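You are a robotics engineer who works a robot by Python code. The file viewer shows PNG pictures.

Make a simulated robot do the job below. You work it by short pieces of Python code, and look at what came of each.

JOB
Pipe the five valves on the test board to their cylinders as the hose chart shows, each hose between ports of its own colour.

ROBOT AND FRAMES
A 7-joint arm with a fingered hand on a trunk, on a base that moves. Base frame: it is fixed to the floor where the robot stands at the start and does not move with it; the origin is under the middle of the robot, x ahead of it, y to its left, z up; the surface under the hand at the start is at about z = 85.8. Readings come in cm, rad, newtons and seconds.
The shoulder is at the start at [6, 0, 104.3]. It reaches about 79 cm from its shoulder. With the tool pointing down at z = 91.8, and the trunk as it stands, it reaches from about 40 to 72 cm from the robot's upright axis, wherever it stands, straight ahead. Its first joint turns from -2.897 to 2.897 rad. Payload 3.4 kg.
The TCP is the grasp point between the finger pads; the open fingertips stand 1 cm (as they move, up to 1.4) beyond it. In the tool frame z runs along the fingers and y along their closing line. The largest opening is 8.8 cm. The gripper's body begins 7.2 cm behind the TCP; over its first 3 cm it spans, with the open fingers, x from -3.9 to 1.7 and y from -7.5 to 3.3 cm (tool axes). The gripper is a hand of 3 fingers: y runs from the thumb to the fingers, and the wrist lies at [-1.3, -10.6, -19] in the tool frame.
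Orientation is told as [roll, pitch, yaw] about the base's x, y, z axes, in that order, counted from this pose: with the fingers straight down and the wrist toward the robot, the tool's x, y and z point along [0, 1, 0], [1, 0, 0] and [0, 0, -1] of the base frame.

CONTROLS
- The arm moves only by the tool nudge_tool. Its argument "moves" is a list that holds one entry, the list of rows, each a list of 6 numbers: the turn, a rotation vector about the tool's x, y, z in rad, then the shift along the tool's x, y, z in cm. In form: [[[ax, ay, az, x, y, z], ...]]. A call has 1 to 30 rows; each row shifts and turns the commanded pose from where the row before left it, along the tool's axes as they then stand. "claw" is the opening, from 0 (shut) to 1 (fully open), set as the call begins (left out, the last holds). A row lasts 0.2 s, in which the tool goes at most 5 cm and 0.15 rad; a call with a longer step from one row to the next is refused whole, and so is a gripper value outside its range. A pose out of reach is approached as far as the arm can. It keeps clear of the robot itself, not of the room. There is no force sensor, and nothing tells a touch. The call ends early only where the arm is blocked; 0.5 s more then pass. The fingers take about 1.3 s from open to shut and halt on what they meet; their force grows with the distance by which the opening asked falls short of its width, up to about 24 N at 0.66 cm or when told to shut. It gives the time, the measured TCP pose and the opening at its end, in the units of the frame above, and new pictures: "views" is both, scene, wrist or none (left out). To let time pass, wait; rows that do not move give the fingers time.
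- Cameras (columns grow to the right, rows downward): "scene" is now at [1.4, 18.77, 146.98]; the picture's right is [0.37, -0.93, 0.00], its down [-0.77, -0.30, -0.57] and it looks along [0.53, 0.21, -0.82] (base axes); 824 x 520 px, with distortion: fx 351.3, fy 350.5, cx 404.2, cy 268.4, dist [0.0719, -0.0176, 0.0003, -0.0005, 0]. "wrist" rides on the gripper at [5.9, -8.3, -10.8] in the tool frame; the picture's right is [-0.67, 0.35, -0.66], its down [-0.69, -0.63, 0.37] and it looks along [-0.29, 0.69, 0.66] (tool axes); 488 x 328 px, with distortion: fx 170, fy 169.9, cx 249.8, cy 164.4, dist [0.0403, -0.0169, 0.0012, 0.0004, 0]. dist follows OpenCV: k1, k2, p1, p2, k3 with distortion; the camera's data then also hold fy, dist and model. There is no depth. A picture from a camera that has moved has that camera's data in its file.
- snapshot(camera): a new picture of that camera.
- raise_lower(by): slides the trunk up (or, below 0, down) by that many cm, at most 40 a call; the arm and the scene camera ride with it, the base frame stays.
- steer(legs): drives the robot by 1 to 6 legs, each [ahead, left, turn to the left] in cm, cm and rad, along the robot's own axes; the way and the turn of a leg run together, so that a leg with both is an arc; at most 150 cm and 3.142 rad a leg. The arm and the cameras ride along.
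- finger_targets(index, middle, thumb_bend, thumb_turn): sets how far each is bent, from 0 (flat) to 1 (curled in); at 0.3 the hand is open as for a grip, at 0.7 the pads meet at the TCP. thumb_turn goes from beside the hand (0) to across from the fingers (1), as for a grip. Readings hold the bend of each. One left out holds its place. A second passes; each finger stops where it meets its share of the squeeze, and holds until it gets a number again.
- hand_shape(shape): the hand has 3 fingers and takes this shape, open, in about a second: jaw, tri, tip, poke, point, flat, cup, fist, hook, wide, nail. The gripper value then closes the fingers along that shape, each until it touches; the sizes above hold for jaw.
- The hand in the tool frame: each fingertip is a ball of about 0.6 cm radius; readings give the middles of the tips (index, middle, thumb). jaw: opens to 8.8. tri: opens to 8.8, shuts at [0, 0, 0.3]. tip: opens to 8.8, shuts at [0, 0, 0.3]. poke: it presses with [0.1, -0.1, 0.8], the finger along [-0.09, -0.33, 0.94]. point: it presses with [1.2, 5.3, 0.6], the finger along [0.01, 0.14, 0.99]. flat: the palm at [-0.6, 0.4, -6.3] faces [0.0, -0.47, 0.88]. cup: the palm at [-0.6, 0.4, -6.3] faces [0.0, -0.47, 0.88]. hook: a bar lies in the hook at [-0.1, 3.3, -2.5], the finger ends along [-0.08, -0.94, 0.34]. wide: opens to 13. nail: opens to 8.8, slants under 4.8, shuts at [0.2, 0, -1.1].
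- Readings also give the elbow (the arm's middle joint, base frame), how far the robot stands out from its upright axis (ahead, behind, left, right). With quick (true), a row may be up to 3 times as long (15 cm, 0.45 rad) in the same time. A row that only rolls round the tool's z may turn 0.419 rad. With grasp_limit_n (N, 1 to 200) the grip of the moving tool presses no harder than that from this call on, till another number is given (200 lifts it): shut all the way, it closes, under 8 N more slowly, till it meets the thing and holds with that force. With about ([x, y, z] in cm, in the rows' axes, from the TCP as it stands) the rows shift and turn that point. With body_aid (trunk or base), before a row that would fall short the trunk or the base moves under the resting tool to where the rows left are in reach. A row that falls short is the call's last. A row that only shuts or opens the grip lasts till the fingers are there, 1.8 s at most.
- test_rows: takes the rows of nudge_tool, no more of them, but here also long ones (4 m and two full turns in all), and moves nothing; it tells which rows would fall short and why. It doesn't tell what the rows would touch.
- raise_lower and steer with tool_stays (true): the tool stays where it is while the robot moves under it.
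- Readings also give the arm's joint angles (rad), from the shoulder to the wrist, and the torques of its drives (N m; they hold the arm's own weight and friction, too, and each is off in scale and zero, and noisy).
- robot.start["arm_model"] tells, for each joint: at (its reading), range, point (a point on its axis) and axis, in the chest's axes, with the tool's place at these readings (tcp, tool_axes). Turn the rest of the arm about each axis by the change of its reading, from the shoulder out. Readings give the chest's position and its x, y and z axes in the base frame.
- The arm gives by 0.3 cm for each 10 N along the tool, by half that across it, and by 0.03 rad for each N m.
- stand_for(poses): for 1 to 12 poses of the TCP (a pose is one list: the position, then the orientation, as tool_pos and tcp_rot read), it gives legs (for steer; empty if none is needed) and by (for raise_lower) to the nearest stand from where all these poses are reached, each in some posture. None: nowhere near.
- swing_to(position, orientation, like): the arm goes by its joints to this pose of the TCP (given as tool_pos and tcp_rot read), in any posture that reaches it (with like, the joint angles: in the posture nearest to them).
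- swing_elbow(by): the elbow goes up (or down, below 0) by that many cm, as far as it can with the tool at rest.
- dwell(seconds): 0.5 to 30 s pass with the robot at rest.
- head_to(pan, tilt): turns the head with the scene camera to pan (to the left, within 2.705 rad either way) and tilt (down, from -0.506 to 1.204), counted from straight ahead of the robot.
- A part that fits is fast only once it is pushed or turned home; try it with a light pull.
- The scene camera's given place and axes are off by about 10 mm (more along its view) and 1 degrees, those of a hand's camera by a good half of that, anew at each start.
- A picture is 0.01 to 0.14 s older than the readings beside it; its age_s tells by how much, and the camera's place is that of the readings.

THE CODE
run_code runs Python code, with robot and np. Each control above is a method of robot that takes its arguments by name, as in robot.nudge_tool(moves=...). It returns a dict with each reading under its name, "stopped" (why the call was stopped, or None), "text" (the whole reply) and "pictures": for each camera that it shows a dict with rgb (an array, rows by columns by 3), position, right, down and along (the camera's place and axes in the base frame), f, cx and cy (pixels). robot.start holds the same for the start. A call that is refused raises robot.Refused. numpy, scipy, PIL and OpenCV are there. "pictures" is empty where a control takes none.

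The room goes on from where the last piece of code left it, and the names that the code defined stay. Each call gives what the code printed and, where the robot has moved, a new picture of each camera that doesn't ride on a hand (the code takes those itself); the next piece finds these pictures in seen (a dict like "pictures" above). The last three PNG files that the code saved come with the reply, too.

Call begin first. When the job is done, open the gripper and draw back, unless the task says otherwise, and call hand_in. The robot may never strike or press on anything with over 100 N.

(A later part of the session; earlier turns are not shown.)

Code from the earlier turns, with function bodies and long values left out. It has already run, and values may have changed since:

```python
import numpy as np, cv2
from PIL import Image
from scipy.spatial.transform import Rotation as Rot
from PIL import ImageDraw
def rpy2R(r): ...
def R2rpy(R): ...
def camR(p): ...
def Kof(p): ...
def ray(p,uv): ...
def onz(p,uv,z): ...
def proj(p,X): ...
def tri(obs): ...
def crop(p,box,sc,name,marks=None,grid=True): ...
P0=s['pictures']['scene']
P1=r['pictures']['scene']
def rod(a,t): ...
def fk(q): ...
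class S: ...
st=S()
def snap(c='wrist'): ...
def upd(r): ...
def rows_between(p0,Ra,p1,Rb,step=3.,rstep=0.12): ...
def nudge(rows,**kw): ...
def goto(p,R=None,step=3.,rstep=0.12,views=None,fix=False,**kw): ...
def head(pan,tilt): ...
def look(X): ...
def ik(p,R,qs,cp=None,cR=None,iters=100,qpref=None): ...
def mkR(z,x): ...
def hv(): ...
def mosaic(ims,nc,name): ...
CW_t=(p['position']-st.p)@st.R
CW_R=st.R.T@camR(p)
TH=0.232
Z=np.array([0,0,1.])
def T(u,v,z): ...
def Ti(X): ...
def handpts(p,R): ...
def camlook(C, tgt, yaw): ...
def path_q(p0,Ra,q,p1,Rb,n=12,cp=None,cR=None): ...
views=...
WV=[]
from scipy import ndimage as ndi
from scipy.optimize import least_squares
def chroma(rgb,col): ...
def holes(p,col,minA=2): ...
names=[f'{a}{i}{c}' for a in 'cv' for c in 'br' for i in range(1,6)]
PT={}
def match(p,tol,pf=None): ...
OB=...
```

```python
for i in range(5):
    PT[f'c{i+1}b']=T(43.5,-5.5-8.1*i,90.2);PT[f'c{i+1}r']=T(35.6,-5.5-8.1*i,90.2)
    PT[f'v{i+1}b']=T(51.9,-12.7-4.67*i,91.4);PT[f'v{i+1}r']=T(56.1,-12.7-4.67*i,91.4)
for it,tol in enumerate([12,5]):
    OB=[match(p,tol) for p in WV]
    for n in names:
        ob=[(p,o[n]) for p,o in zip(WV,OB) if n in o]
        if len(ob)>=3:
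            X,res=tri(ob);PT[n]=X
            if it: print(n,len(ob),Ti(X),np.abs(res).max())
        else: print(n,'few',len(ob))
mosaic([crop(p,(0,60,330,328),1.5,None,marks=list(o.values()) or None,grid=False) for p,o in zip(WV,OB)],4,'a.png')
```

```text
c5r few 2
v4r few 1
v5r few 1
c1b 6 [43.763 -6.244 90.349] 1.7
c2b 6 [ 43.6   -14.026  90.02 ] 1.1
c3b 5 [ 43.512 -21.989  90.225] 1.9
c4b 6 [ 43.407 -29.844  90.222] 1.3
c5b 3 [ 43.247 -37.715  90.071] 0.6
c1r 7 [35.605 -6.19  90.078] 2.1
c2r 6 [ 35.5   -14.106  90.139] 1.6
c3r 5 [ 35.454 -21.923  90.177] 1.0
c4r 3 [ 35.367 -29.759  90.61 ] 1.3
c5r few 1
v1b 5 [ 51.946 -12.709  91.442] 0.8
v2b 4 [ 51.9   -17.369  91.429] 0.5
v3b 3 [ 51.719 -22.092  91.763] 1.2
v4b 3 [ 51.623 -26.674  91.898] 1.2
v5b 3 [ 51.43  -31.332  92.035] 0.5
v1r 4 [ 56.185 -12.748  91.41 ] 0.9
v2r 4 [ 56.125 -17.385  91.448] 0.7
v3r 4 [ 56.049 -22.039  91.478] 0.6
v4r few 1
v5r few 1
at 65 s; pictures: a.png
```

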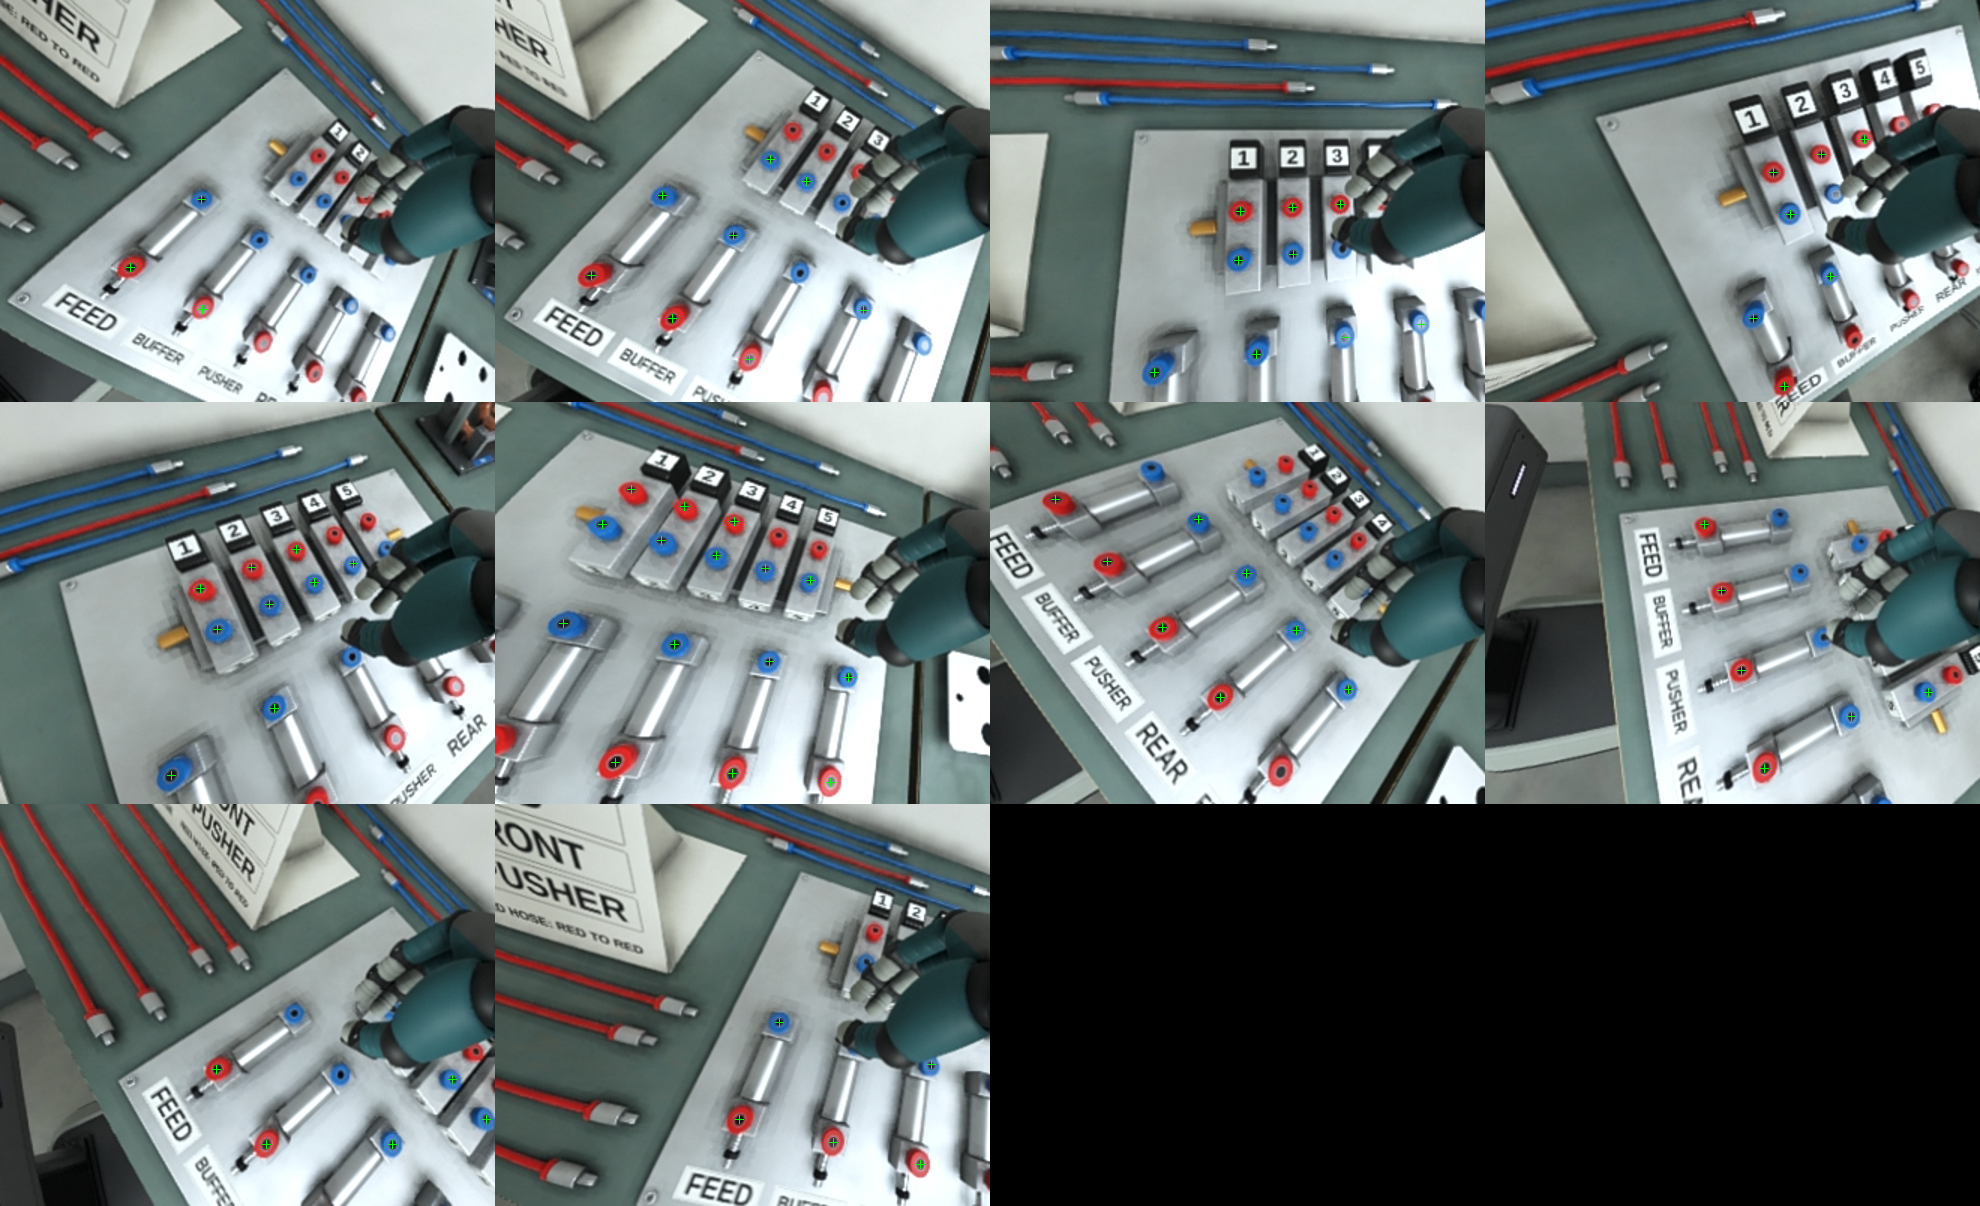

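```python
def lum(p):
    if 'L' not in p:
        p['L']=p['rgb'].astype(np.float32)@np.array([.299,.587,.114],np.float32)
    return p['L']
def samp(I,uv): 
    return ndi.map_coordinates(I,[uv[...,1].ravel(),uv[...,0].ravel()],order=1,mode='nearest').reshape(uv.shape[:-1])
def circ(r,n=16): a=np.arange(n)*2*np.pi/n;return np.stack([r*np.cos(a),r*np.sin(a),0*a],1)
DISC=np.vstack([circ(.1,4),circ(.22,8),circ(.33,12)]);RING=np.vstack([circ(.55),circ(.66)])
def findport(p,X,col,rad=3.,pf=None):
    pf=pf or proj
    c=pf(p,X);H,W=p['rgb'].shape[:2]
    if not(8<c[0]<W-8 and 8<c[1]<H-8) or (X-p['position'])@p['along']<3: return None
    d=pf(p,X+DISC)-c;r=pf(p,X+RING)-c;L=lum(p)
    ch=chroma(p['rgb'],col)
    for R_,stp in [(rad,0.5),(0.6,0.1)]:
        g=np.arange(-R_,R_+1e-6,stp);G=c+np.stack(np.meshgrid(g,g),-1).reshape(-1,2)
        ring=samp(L,G[:,None]+r);sc=ring.mean(1)-samp(L,G[:,None]+d).mean(1)
        if stp==0.5:
            cc=samp(ch,G[:,None]+r*1.15);sc=sc-200*np.clip(0.4-cc,0,1).mean(1)
        j=sc.argmax();c=G[j]
    cc=samp(ch,c+r*1.15)
    if sc[j]<18 or np.percentile(cc,10)<0.3 or ring[j].std()>18: return None
    return c
def match2(p,rad=3.,pf=None,only=None):
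    o={}
    for n in (only or names):
        c=findport(p,PT[n],n[-1],rad,pf)
        if c is not None:o[n]=c
    return o
OB=[match2(p,4) for p in WV];print([len(o) for o in OB])
def pose_src(p,src):
    if src=='cam': R=camR(p)@CW_R.T;R=Rot.from_matrix(R).as_matrix();return p['position']-R@CW_t,R
    if src=='tool': return p['tp'],p['tR']
    if src=='fk':
        a,b,_,_=fk(p['q']);return p['cp']+p['cR']@a,p['cR']@b
    if src=='avg':
        a,A=pose_src(p,'cam');b,B=pose_src(p,'tool');return (a+b)/2,Rot.from_matrix([A,B]).mean().as_matrix()
def projRt(p,C,Rc,X):
    c=(np.atleast_2d(X)-C)@Rc;x=c[:,0]/c[:,2];y=c[:,1]/c[:,2];k1,k2,p1,p2,k3=p['dist'];r2=x*x+y*y;f=1+k1*r2+k2*r2*r2
    xd=x*f+2*p1*x*y+p2*(r2+2*x*x);yd=y*f+p1*(r2+2*y*y)+2*p2*x*y
    return np.stack([p['f']*xd+p['cx'],p['fy']*yd+p['cy']],1)
CW_t=np.mean([(p['position']-p['tp'])@p['tR'] for p in WV],0);CW_R=Rot.from_matrix([p['tR'].T@camR(p) for p in WV]).mean().as_matrix();print(CW_t)
def board(b):
    # u0,v0,th, cyl pitch, cyl du, zc, vu, vv, vpitch, vdu, zv
    u0,v0,th,cp_,cd,zc,vu,vv,vp,vd,zv=b;u=np.array([np.cos(th),np.sin(th),0]);v=np.array([-np.sin(th),np.cos(th),0]);o=T(u0,v0,0);D={}
    for i in range(5):
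        D[f'c{i+1}b']=o-v*cp_*(i-2)+Z*zc;D[f'c{i+1}r']=D[f'c{i+1}b']-u*cd
        D[f'v{i+1}b']=o+u*vu+v*(vv-vp*(i-2))+Z*zv;D[f'v{i+1}r']=D[f'v{i+1}b']+u*vd
    return D
b0=np.array([43.5,-21.9,TH,7.9,8.1,90.2,8.3,0,4.67,4.2,91.4])
for src in ['cam','tool','fk','avg']:
    PS=[pose_src(p,src) for p in WV]
    def res(x):
        D=board(x[6:]);out=[]
        for p,(tp,tR),o in zip(WV,PS,OB):
            if not o: continue
            C=tp+tR@(CW_t+x[:3]);Rc=tR@CW_R@Rot.from_rotvec(x[3:6]).as_matrix()
            out.append((projRt(p,C,Rc,np.array([D[n] for n in o]))-np.array(list(o.values()))).ravel())
        return np.concatenate(out)
    sol=least_squares(res,np.r_[np.zeros(6),b0],loss='soft_l1',f_scale=0.5)
    print(src,np.sqrt(np.mean(sol.fun**2)),sol.x)
```

```text
[8, 11, 8, 7, 11, 16, 17, 10, 11, 7]
[  5.822  -8.392 -10.989]
cam 0.423254884834142 [ -0.255  -0.006  -0.206   0.008  -0.002   0.003  43.665 -22.1     0.219   7.853   8.022  90.346   8.218  -0.006   4.632   4.228  91.8  ]
tool 0.3697518994504341 [ -0.169   0.177  -0.126   0.007  -0.002   0.005  43.81  -21.981   0.217   7.829   8.023  90.272   8.237  -0.017   4.606   4.219  91.748]
fk 0.2810549819215787 [ -0.102   0.337  -0.221   0.     -0.003   0.01   43.951 -21.896   0.212   7.803   7.992  90.452   8.216  -0.025   4.605   4.207  91.791]
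avg 0.3060428515544388 [ -0.213   0.089  -0.173   0.007  -0.002   0.004  43.739 -22.043   0.218   7.841   8.02   90.31    8.229  -0.009   4.619   4.225  91.774]
at 65 s; pictures: none, as the robot has not moved
```

```python
PT=board(sol.x[6:]);XW=sol.x[:6].copy()
TH=0.217
U=np.array([np.cos(TH),np.sin(TH),0]);V=np.array([-np.sin(TH),np.cos(TH),0])
for n in names: print(n,Ti(PT[n]))
goto(T(44,-12,115),rpy2R([0.2,0.2,0.0]));goto([40,-30,120],rpy2R([0,0,-0.3]))
HV=[]
for pan,tilt in [(-0.4,0.85),(0.3,0.85),(-0.9,0.85),(-0.4,0.5),(-0.4,1.2),(0.2,1.2),(0.2,0.55),(0.1,0.9)]:
    HV.append(head(pan,tilt))
HO=[match2(p,9) for p in HV];print([len(o) for o in HO])
for p,o in zip(HV,HO):
    if o: print(np.mean([o[n]-proj(p,PT[n]) for n in o],0),np.std([o[n]-proj(p,PT[n]) for n in o],0))
for z in [30,70,80,85]: print(onz(P1,(385,407),z))
```

```text
c1b [44.056 -5.703 90.31 ]
c2b [ 44.06  -13.544  90.31 ]
c3b [ 44.065 -21.384  90.31 ]
c4b [ 44.069 -29.225  90.31 ]
c5b [ 44.074 -37.065  90.31 ]
c1r [36.036 -5.708 90.31 ]
c2r [ 36.041 -13.548  90.31 ]
c3r [ 36.045 -21.389  90.31 ]
c4r [ 36.05  -29.229  90.31 ]
c5r [ 36.054 -37.07   90.31 ]
v1b [ 52.289 -12.151  91.774]
v2b [ 52.292 -16.77   91.774]
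v3b [ 52.294 -21.389  91.774]
v4b [ 52.297 -26.007  91.774]
v5b [ 52.299 -30.626  91.774]
v1r [ 56.514 -12.149  91.774]
v2r [ 56.516 -16.768  91.774]
v3r [ 56.519 -21.386  91.774]
v4r [ 56.522 -26.005  91.774]
v5r [ 56.524 -30.624  91.774]
goto err [0.288 0.095 0.06 ] [-0.006  0.009 -0.001]
goto err [-0.23 -0.28 -0.24] [ 0.009 -0.002 -0.001]
[12, 16, 14, 12, 13, 11, 15, 15]
[-3.433  2.025] [0.421 0.622]
[-7.319 -2.819] [1.013 1.167]
[-0.964  3.914] [0.55  0.831]
[-1.6   -0.217] [0.374 0.906]
[-6.     5.054] [0.769 1.043]
[-8.973  1.364] [0.699 0.982]
[-5.127 -4.22 ] [0.861 1.224]
[-6.213 -0.593] [0.792 0.704]
[31.686 21.831 30.   ]
[21.575 19.778 70.   ]
[19.047 19.265 80.   ]
[17.783 19.008 85.   ]
at 81 s; pictures: scene
```

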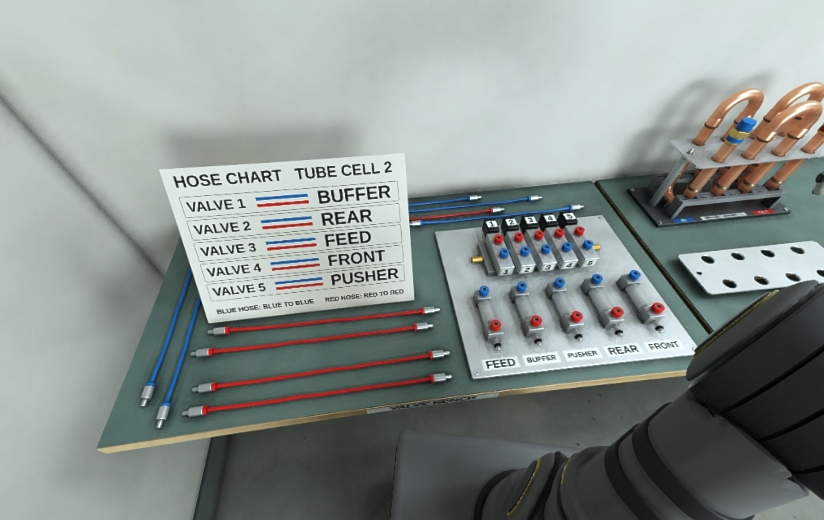

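```python
def fuse(p):
    a,A=pose_src(p,'cam');b,B=pose_src(p,'tool');return (a+b)/2,Rot.from_matrix([A,B]).mean().as_matrix()
def campose(p,xw,xh):
    if p['cam']=='wrist':
        if 'fz' not in p: p['fz']=fuse(p)
        tp,tR=p['fz'];return tp+tR@(CW_t+xw[:3]),tR@CW_R@Rot.from_rotvec(xw[3:6]).as_matrix()
    if 'R0' not in p: p['R0']=Rot.from_matrix(camR(p)).as_matrix()
    return p['position']+p['R0']@xh[:3],p['R0']@Rot.from_rotvec(xh[3:6]).as_matrix()
def BA(pics,obs,x0):
    n=len(pics)
    def res(x):
        D=board(x[12:23]);out=[x[:3]/0.5,x[3:6]/0.01,x[6:9]/1.0,x[9:12]/0.02]
        for i,(p,o) in enumerate(zip(pics,obs)):
            C,Rc=campose(p,x[:6],x[6:12]);e=x[23+6*i:29+6*i]
            C=C+e[:3];Rc=Rc@Rot.from_rotvec(e[3:]).as_matrix()
            out+= [e[:3]/0.06,e[3:]/0.0015]
            if o: out.append(((projRt(p,C,Rc,np.array([D[k] for k in o]))-np.array(list(o.values())))/0.2).ravel())
        return np.concatenate(out)
    so=least_squares(res,np.r_[x0,np.zeros(6*n)],loss='soft_l1',f_scale=1.5,x_scale='jac')
    cov=np.linalg.inv(so.jac.T@so.jac);return so,np.sqrt(np.diag(cov))
so,sd=BA(WV+HV,OB+HO,np.r_[XW,np.zeros(6),sol.x[6:]*[1,1,1,1,1,1,1,1,1,1,1]+np.r_[0.33,0.65,np.zeros(9)]])
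np.set_printoptions(precision=4)
print(np.sqrt(np.mean(so.fun**2)));print(so.x[:23]);print(sd[:23]);print(so.x[23:].reshape(-1,6))
np.set_printoptions(precision=3)
XW=so.x[:6];XH=so.x[6:12];BRD=so.x[12:23];PT=board(BRD)
def cal(p):
    C,Rc=campose(p,XW,XH);q=dict(p);q['position']=C;q['right'],q['down'],q['along']=Rc.T;q['raw']=p;return q
for n in ['c1b','c5r','v1b','v5r']: print(n,Ti(PT[n]))
```

```text
0.6851316201213865
[ -0.1806   0.1828  -0.1576   0.0044  -0.0016   0.007    0.6398   0.2359  -1.1441   0.0072   0.0019   0.0148  44.072  -21.3709   0.2137   7.8248   8.0136
  90.3357   8.2198   0.0077   4.6118   4.2255  91.7389]
[0.0538 0.0677 0.1175 0.0016 0.0013 0.0014 0.0893 0.1205 0.1176 0.0015 0.0012 0.0013 0.0437 0.0469 0.0014 0.0114 0.0136 0.1231 0.0144 0.0083 0.007  0.0103
 0.1248]
[[ 0.0462  0.0168  0.0218  0.0014  0.0002 -0.0009]
 [-0.0595  0.0151  0.0234 -0.0005 -0.0005  0.0009]
 [-0.0343 -0.0236 -0.0328  0.0001  0.0008 -0.0009]
 [ 0.0525 -0.0103  0.0426  0.0002  0.0004 -0.0007]
 [ 0.0179  0.0399 -0.0564  0.0003 -0.0006 -0.0002]
 [-0.0628 -0.0155  0.0089 -0.0003 -0.0011  0.    ]
 [ 0.0199 -0.0068 -0.0108 -0.0006 -0.0002 -0.0006]
 [-0.0271  0.031   0.0053 -0.0004 -0.0001  0.0004]
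 [ 0.0349  0.0104 -0.0276  0.0004  0.0005  0.002 ]
 [ 0.0059 -0.0308  0.008  -0.0003  0.0006  0.0005]
 [ 0.0113  0.005   0.0033  0.0003  0.      0.0004]
 [-0.0231 -0.0113 -0.0065 -0.0004  0.0001 -0.0001]
 [-0.0002 -0.0056  0.0273  0.001  -0.0007  0.0005]
 [ 0.0172  0.0053 -0.0052  0.0001  0.0003  0.0001]
 [-0.001   0.0023  0.0068  0.0005 -0.0002  0.0004]
 [-0.012  -0.0234 -0.0203 -0.0007 -0.0001 -0.0022]
 [-0.0022 -0.0043  0.0188 -0.0006  0.0005 -0.    ]
 [ 0.007   0.0079 -0.0121 -0.0001  0.0002  0.0004]]
c1b [44.123 -5.721 90.336]
c5r [ 36.007 -36.994  90.336]
v1b [ 52.322 -12.167  91.739]
v5r [ 56.487 -30.628  91.739]
at 81 s; pictures: none, as the robot has not moved
```

```python
def ortho(p,u0,u1,v0,v1,z,sc,name=None,gs=None,marks=None):
    # image: up=+u, left=+v ; p must be calibrated
    us=u1-(np.arange(int((u1-u0)*sc))+.5)/sc;vs=v1-(np.arange(int((v1-v0)*sc))+.5)/sc
    X=us[:,None,None]*U+vs[None,:,None]*V+z*Z
    Xf=X.reshape(-1,3);uv=projRt(p,p['position'],camR(p),Xf);c=(Xf-p['position'])@camR(p)
    uv[(c[:,2]<0.5)|(np.hypot(c[:,0],c[:,1])>2.0*c[:,2])]=-100
    uv=uv.reshape(X.shape[0],X.shape[1],2).astype(np.float32)
    im=Image.fromarray(cv2.remap(p['rgb'],uv[...,0],uv[...,1],cv2.INTER_CUBIC));d=ImageDraw.Draw(im)
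    gs=gs or (1 if sc>=35 else 2 if sc>=20 else 5)
    for u in np.arange(np.ceil(u0/gs)*gs,u1,gs):
        d.text((2,(u1-u)*sc-5),'%g'%u,fill=(255,255,0))
        for v in np.arange(np.ceil(v0/gs)*gs,v1,gs):
            d.rectangle([(v1-v)*sc-1,(u1-u)*sc-1,(v1-v)*sc,(u1-u)*sc],fill=(255,255,0))
    for v in np.arange(np.ceil(v0/gs)*gs,v1,gs): d.text(((v1-v)*sc-6,2),'%g'%v,fill=(255,255,0))
    if marks is not None:
        for m in np.atleast_2d(Ti(marks)):
            a,b=(v1-m[1])*sc,(u1-m[0])*sc;d.line([(a-5,b),(a+5,b)],fill=(0,255,0));d.line([(a,b-5),(a,b+5)],fill=(0,255,0))
    if name: im.save(name)
    return im
ortho(cal(HV[7]),20,85,-48,68,86.55,15,'a.png')
mosaic([ortho(cal(p),27,46,0,11,86.55,40) for p in [WV[9],WV[8],WV[7],HV[7]]],4,'b.png')
mosaic([ortho(cal(p),55,83,-42,40,86.55,20) for p in [WV[1],WV[2]]],1,'c.png')
```

```text
at 81 s; pictures: a.png, b.png, c.png
```

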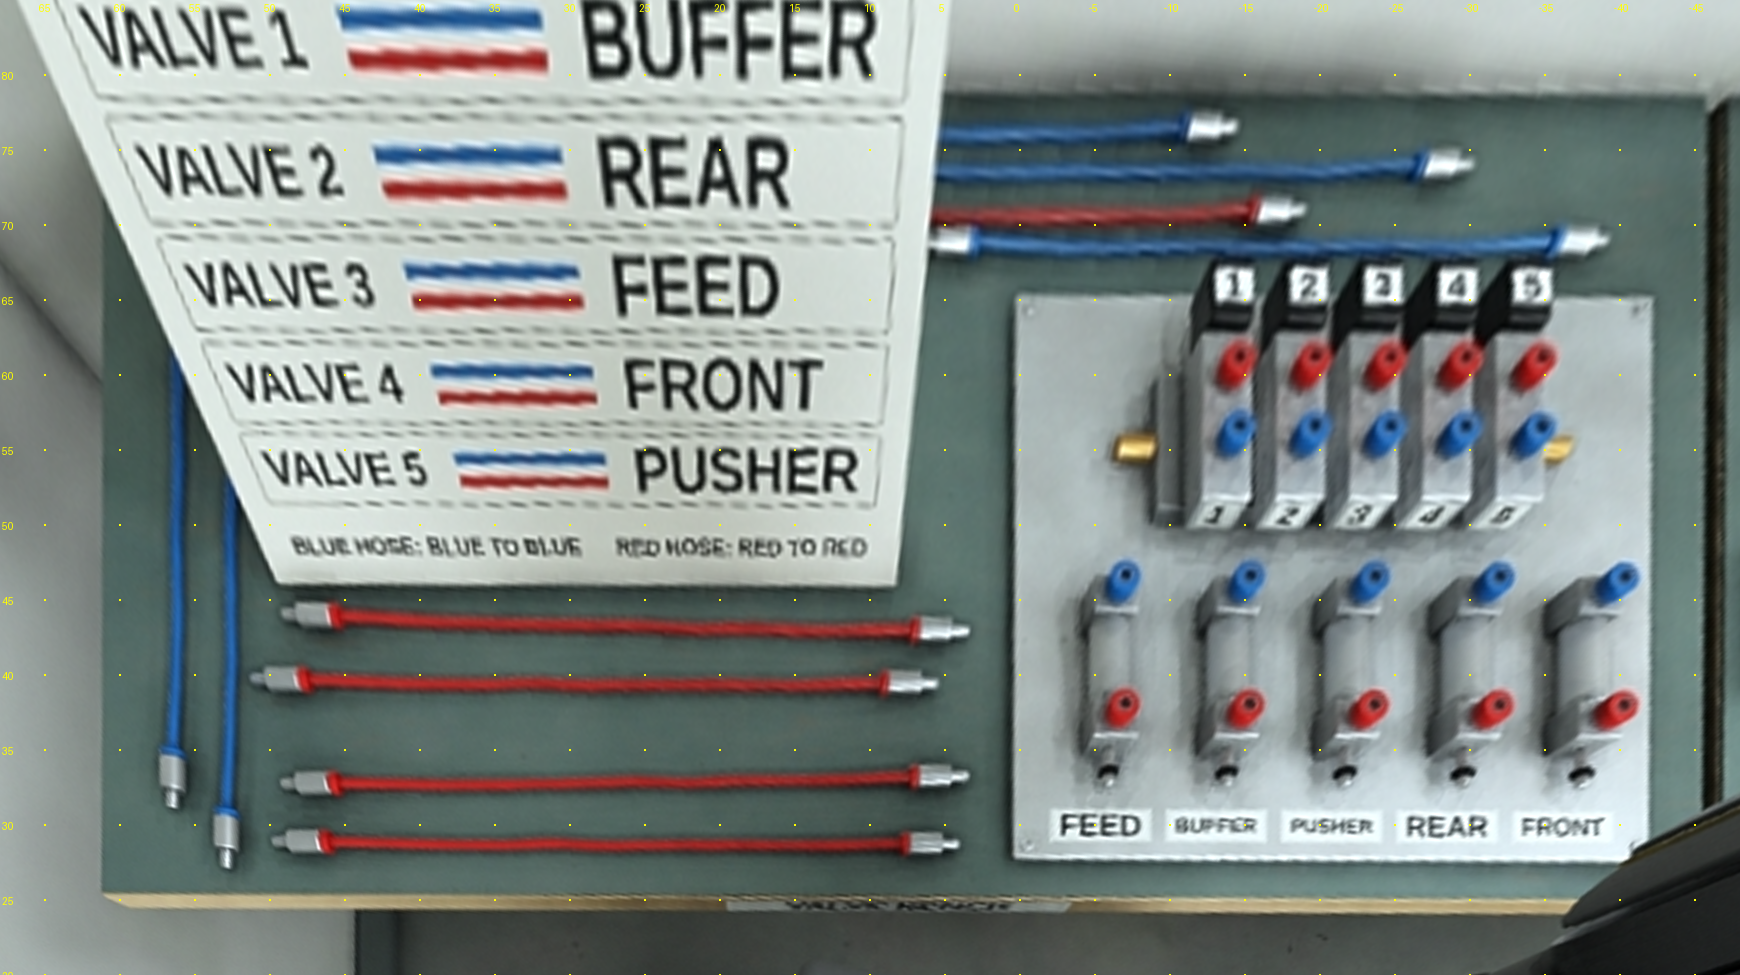

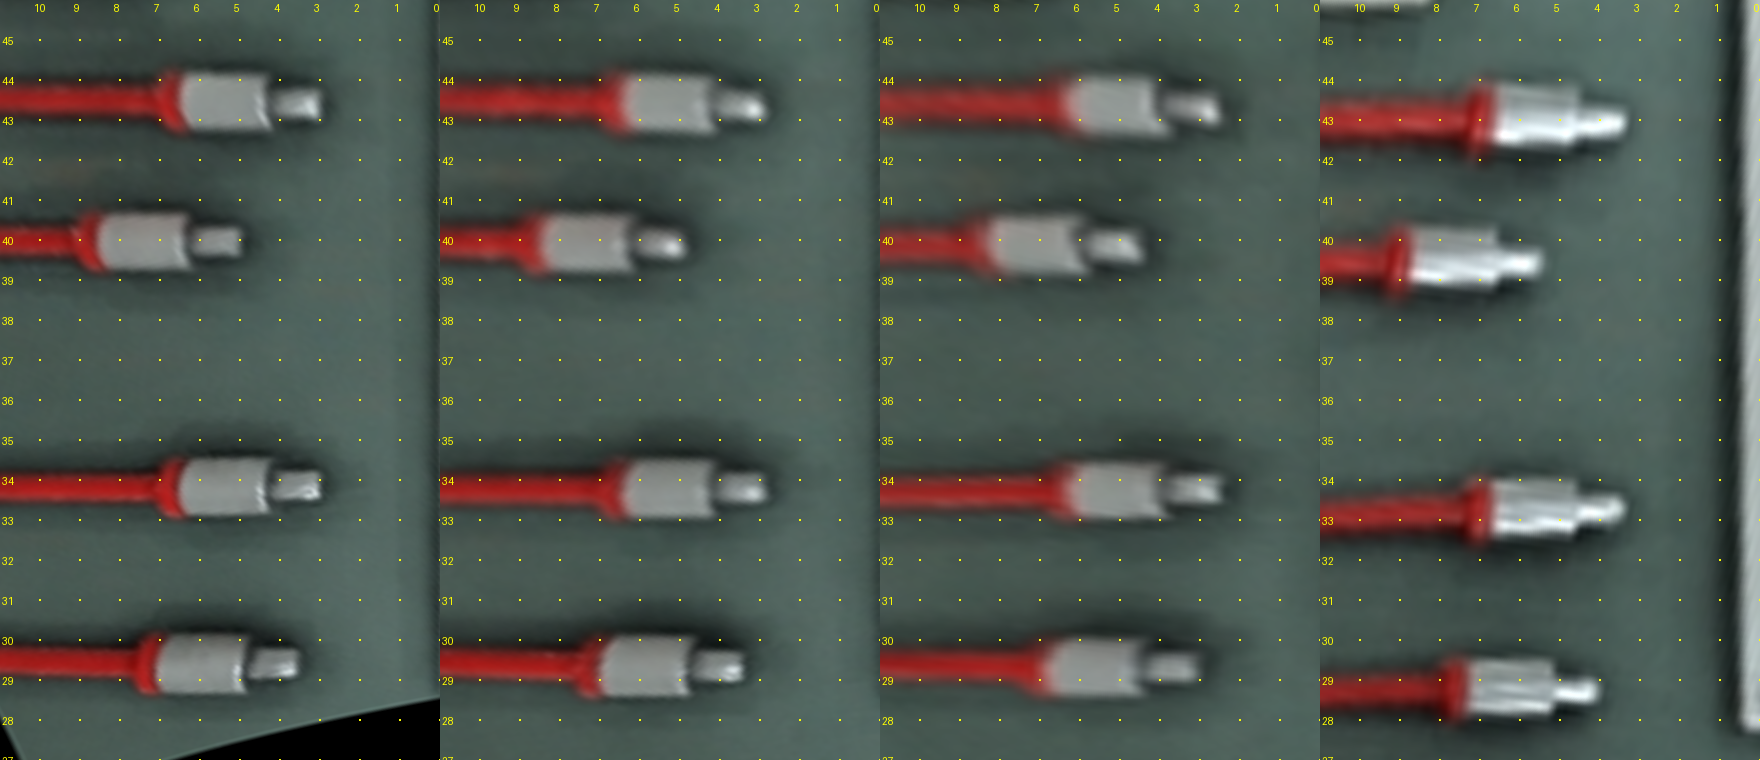

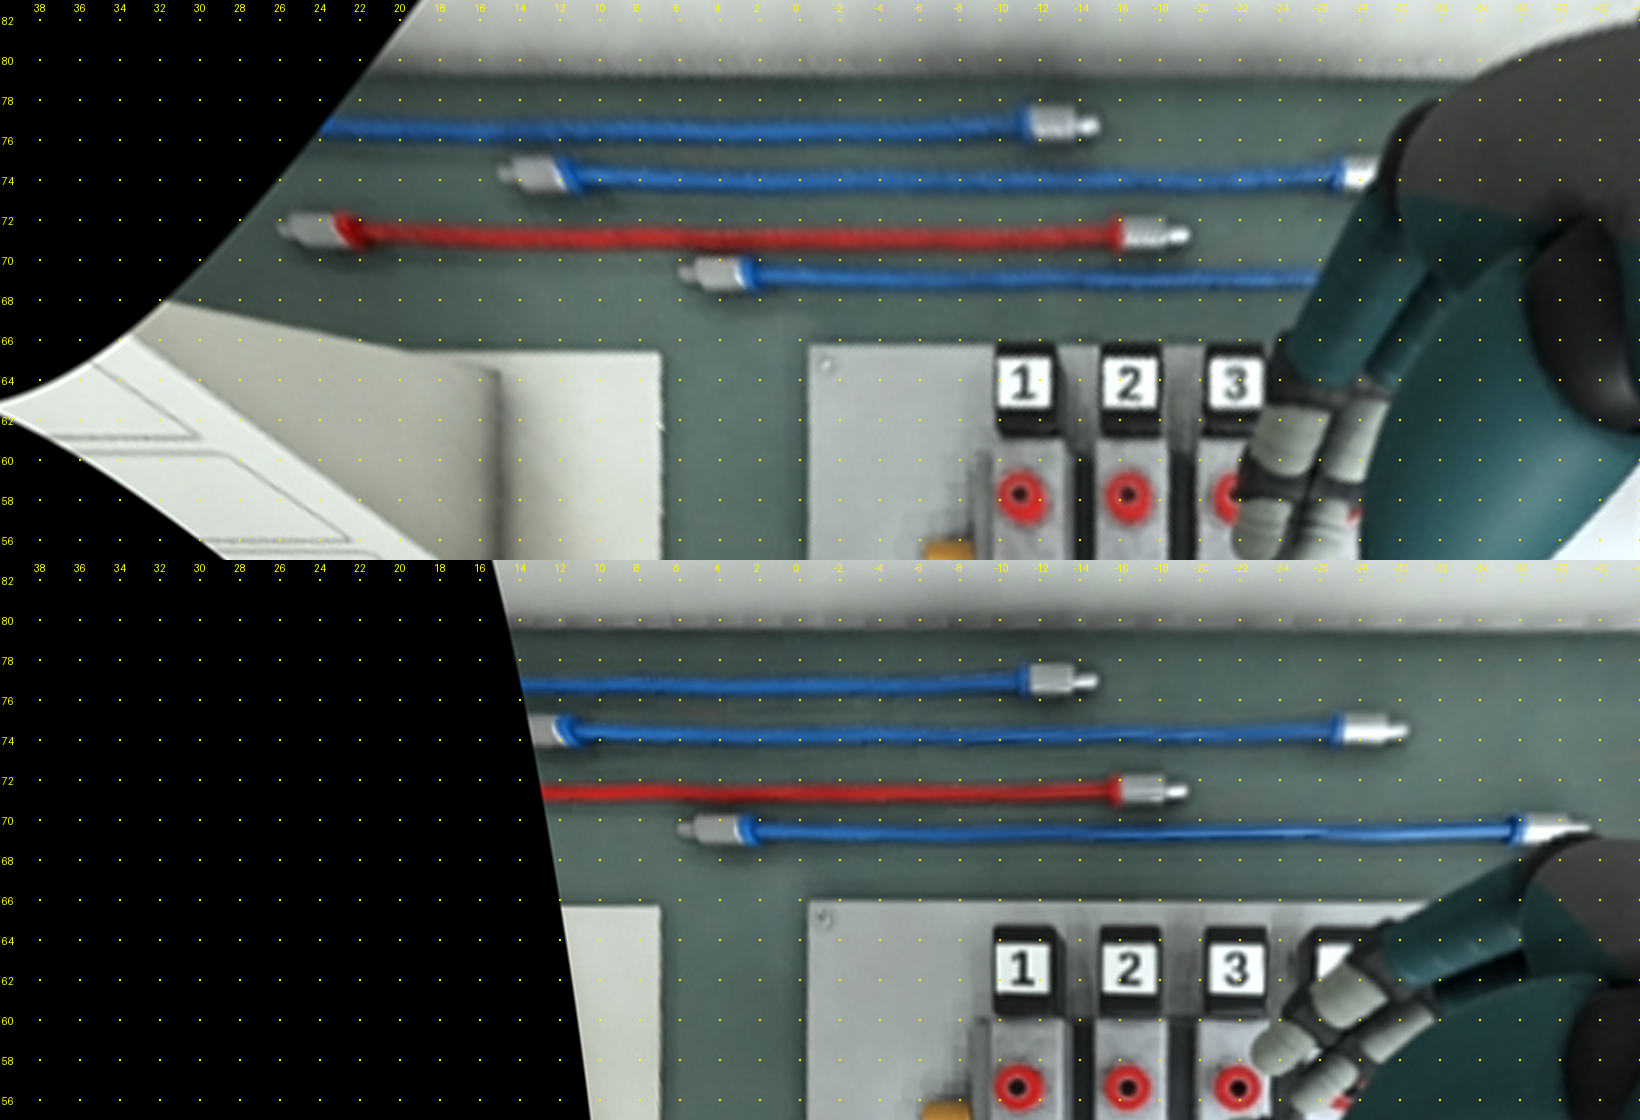

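```python
def triO(items,z):
    # items: (calibrated pic, u, v) read from orthos at height z
    X,res=tri([(p,proj(p,T(u,v,z))) for p,u,v in items]);return X,res
a,b,c,d=[cal(p) for p in [WV[9],WV[8],WV[7],HV[7]]]
for it in [[(a,29.42,3.55),(b,29.37,3.42),(c,29.33,3.08),(d,28.73,4.0)],[(a,43.4,3.0),(b,43.3,2.87),(c,43.22,2.5),(d,42.93,3.35)],[(a,33.87,3.0),(b,33.75,2.87),(c,33.75,2.45),(d,33.27,3.4)]]:
    X,res=triO(it,86.55);print(Ti(X),res)
    X,res=triO(it[:3],86.55);print(Ti(X),res)
X,res=triO([(cal(WV[1]),69.35,5.9),(cal(WV[2]),69.6,5.95),(d,68.9,6.2)][:2],86.55);print(Ti(X),res)
X,res=triO([(cal(WV[1]),71.25,-19.45),(cal(WV[2]),71.45,-19.4),(d,70.95,-19.05)],86.55);print(Ti(X),res)
mosaic([ortho(cal(p),27,46,0,11,85.9,40) for p in [WV[9],WV[8],WV[7],HV[7]]],4,'b.png')
```

```text
[29.082  3.862 85.675] [array([0.6, 0.3]), array([ 0.4, -0.4]), array([-0.4, -0.2]), array([-0.1, -0.1])]
[29.066  3.907 85.611] [array([0.5, 0.2]), array([ 0.4, -0.5]), array([-0.4, -0.1])]
[43.403  3.231 85.774] [array([0.4, 0.6]), array([ 0.3, -0.2]), array([-0. , -0.3]), array([-0.1,  0. ])]
[43.437  3.402 85.482] [array([0.1, 0.5]), array([ 0.3, -0.4]), array([-0.1, -0.1])]
[33.64   3.258 85.708] [array([0.6, 0.6]), array([ 0.7, -0.4]), array([-0.3, -0.5]), array([-0.1,  0.1])]
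[33.589  3.4   85.459] [array([0.3, 0.5]), array([ 0.7, -0.6]), array([-0.5, -0.2])]
[69.974  6.629 85.622] [array([-0.1, -0.2]), array([0.3, 0.1])]
[ 71.788 -19.452  85.792] [array([-0., -0.]), array([0.2, 0.1]), array([-0.1, -0.1])]
at 81 s; pictures: b.png
```

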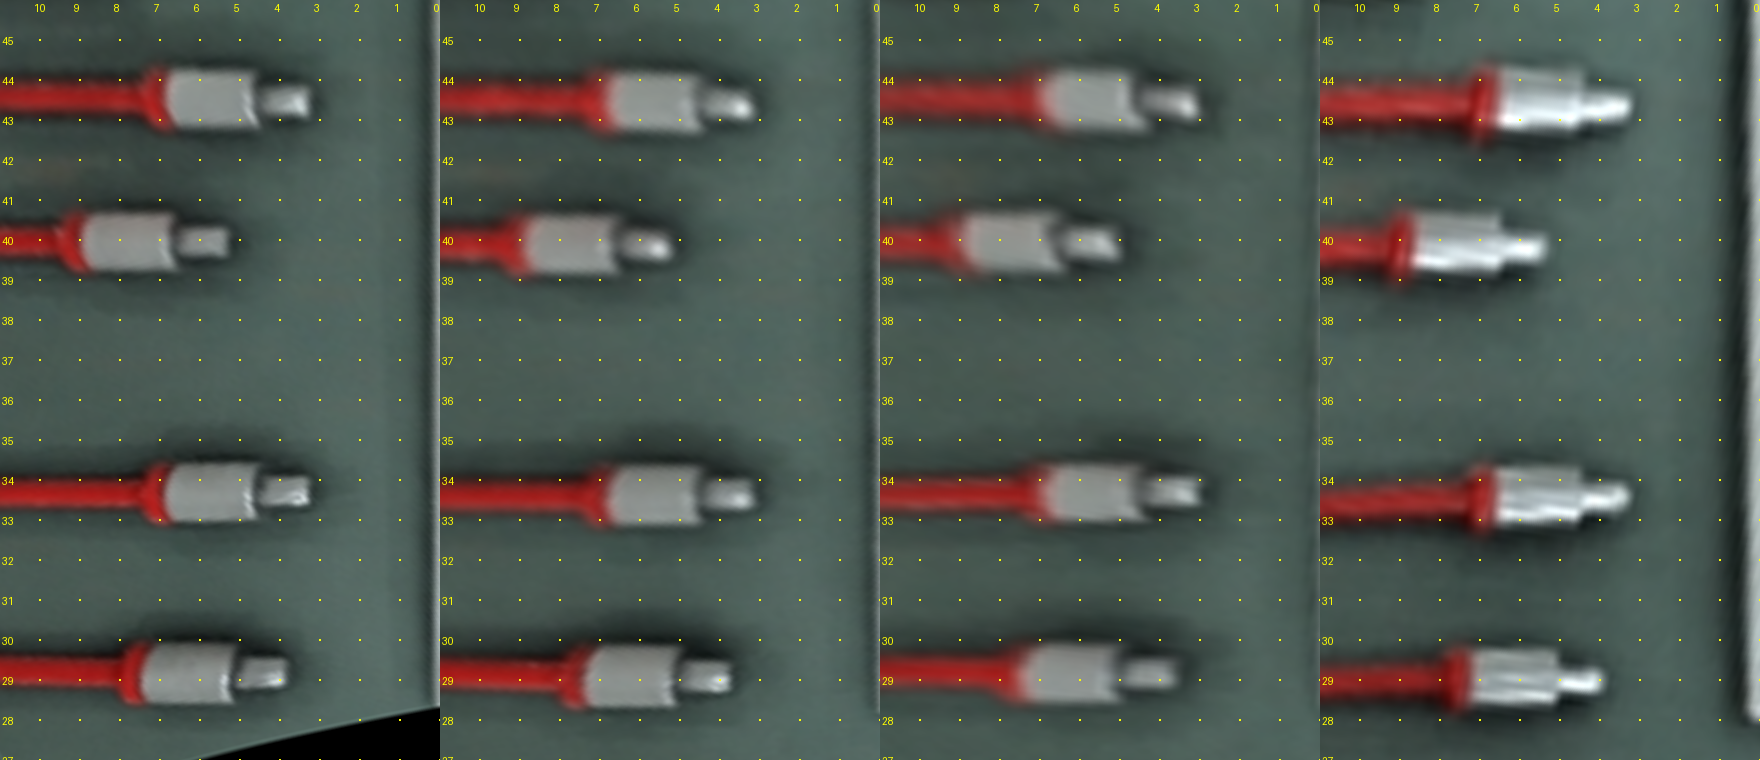

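```python
ims=[crop(cal(HV[i]),(0,0,824,520),1.2,None) for i in [4,5,1]]
ims.append(crop(cal(WV[7]),(0,0,300,328),1.9,None))
mosaic(ims,2,'a.png')
for i in [4,5,1]: print(cal(HV[i])['position'])
for uv in [(283,360),(228,520)]: print(Ti(onz(cal(dict(P0,cam='scene')),uv,0)))
```

```text
[ -1.244  13.077 146.36 ]
[ -0.545  16.286 146.361]
[  1.648  17.533 148.724]
[51.755 77.861  0.   ]
[-2.894 76.435  0.   ]
at 81 s; pictures: a.png
```

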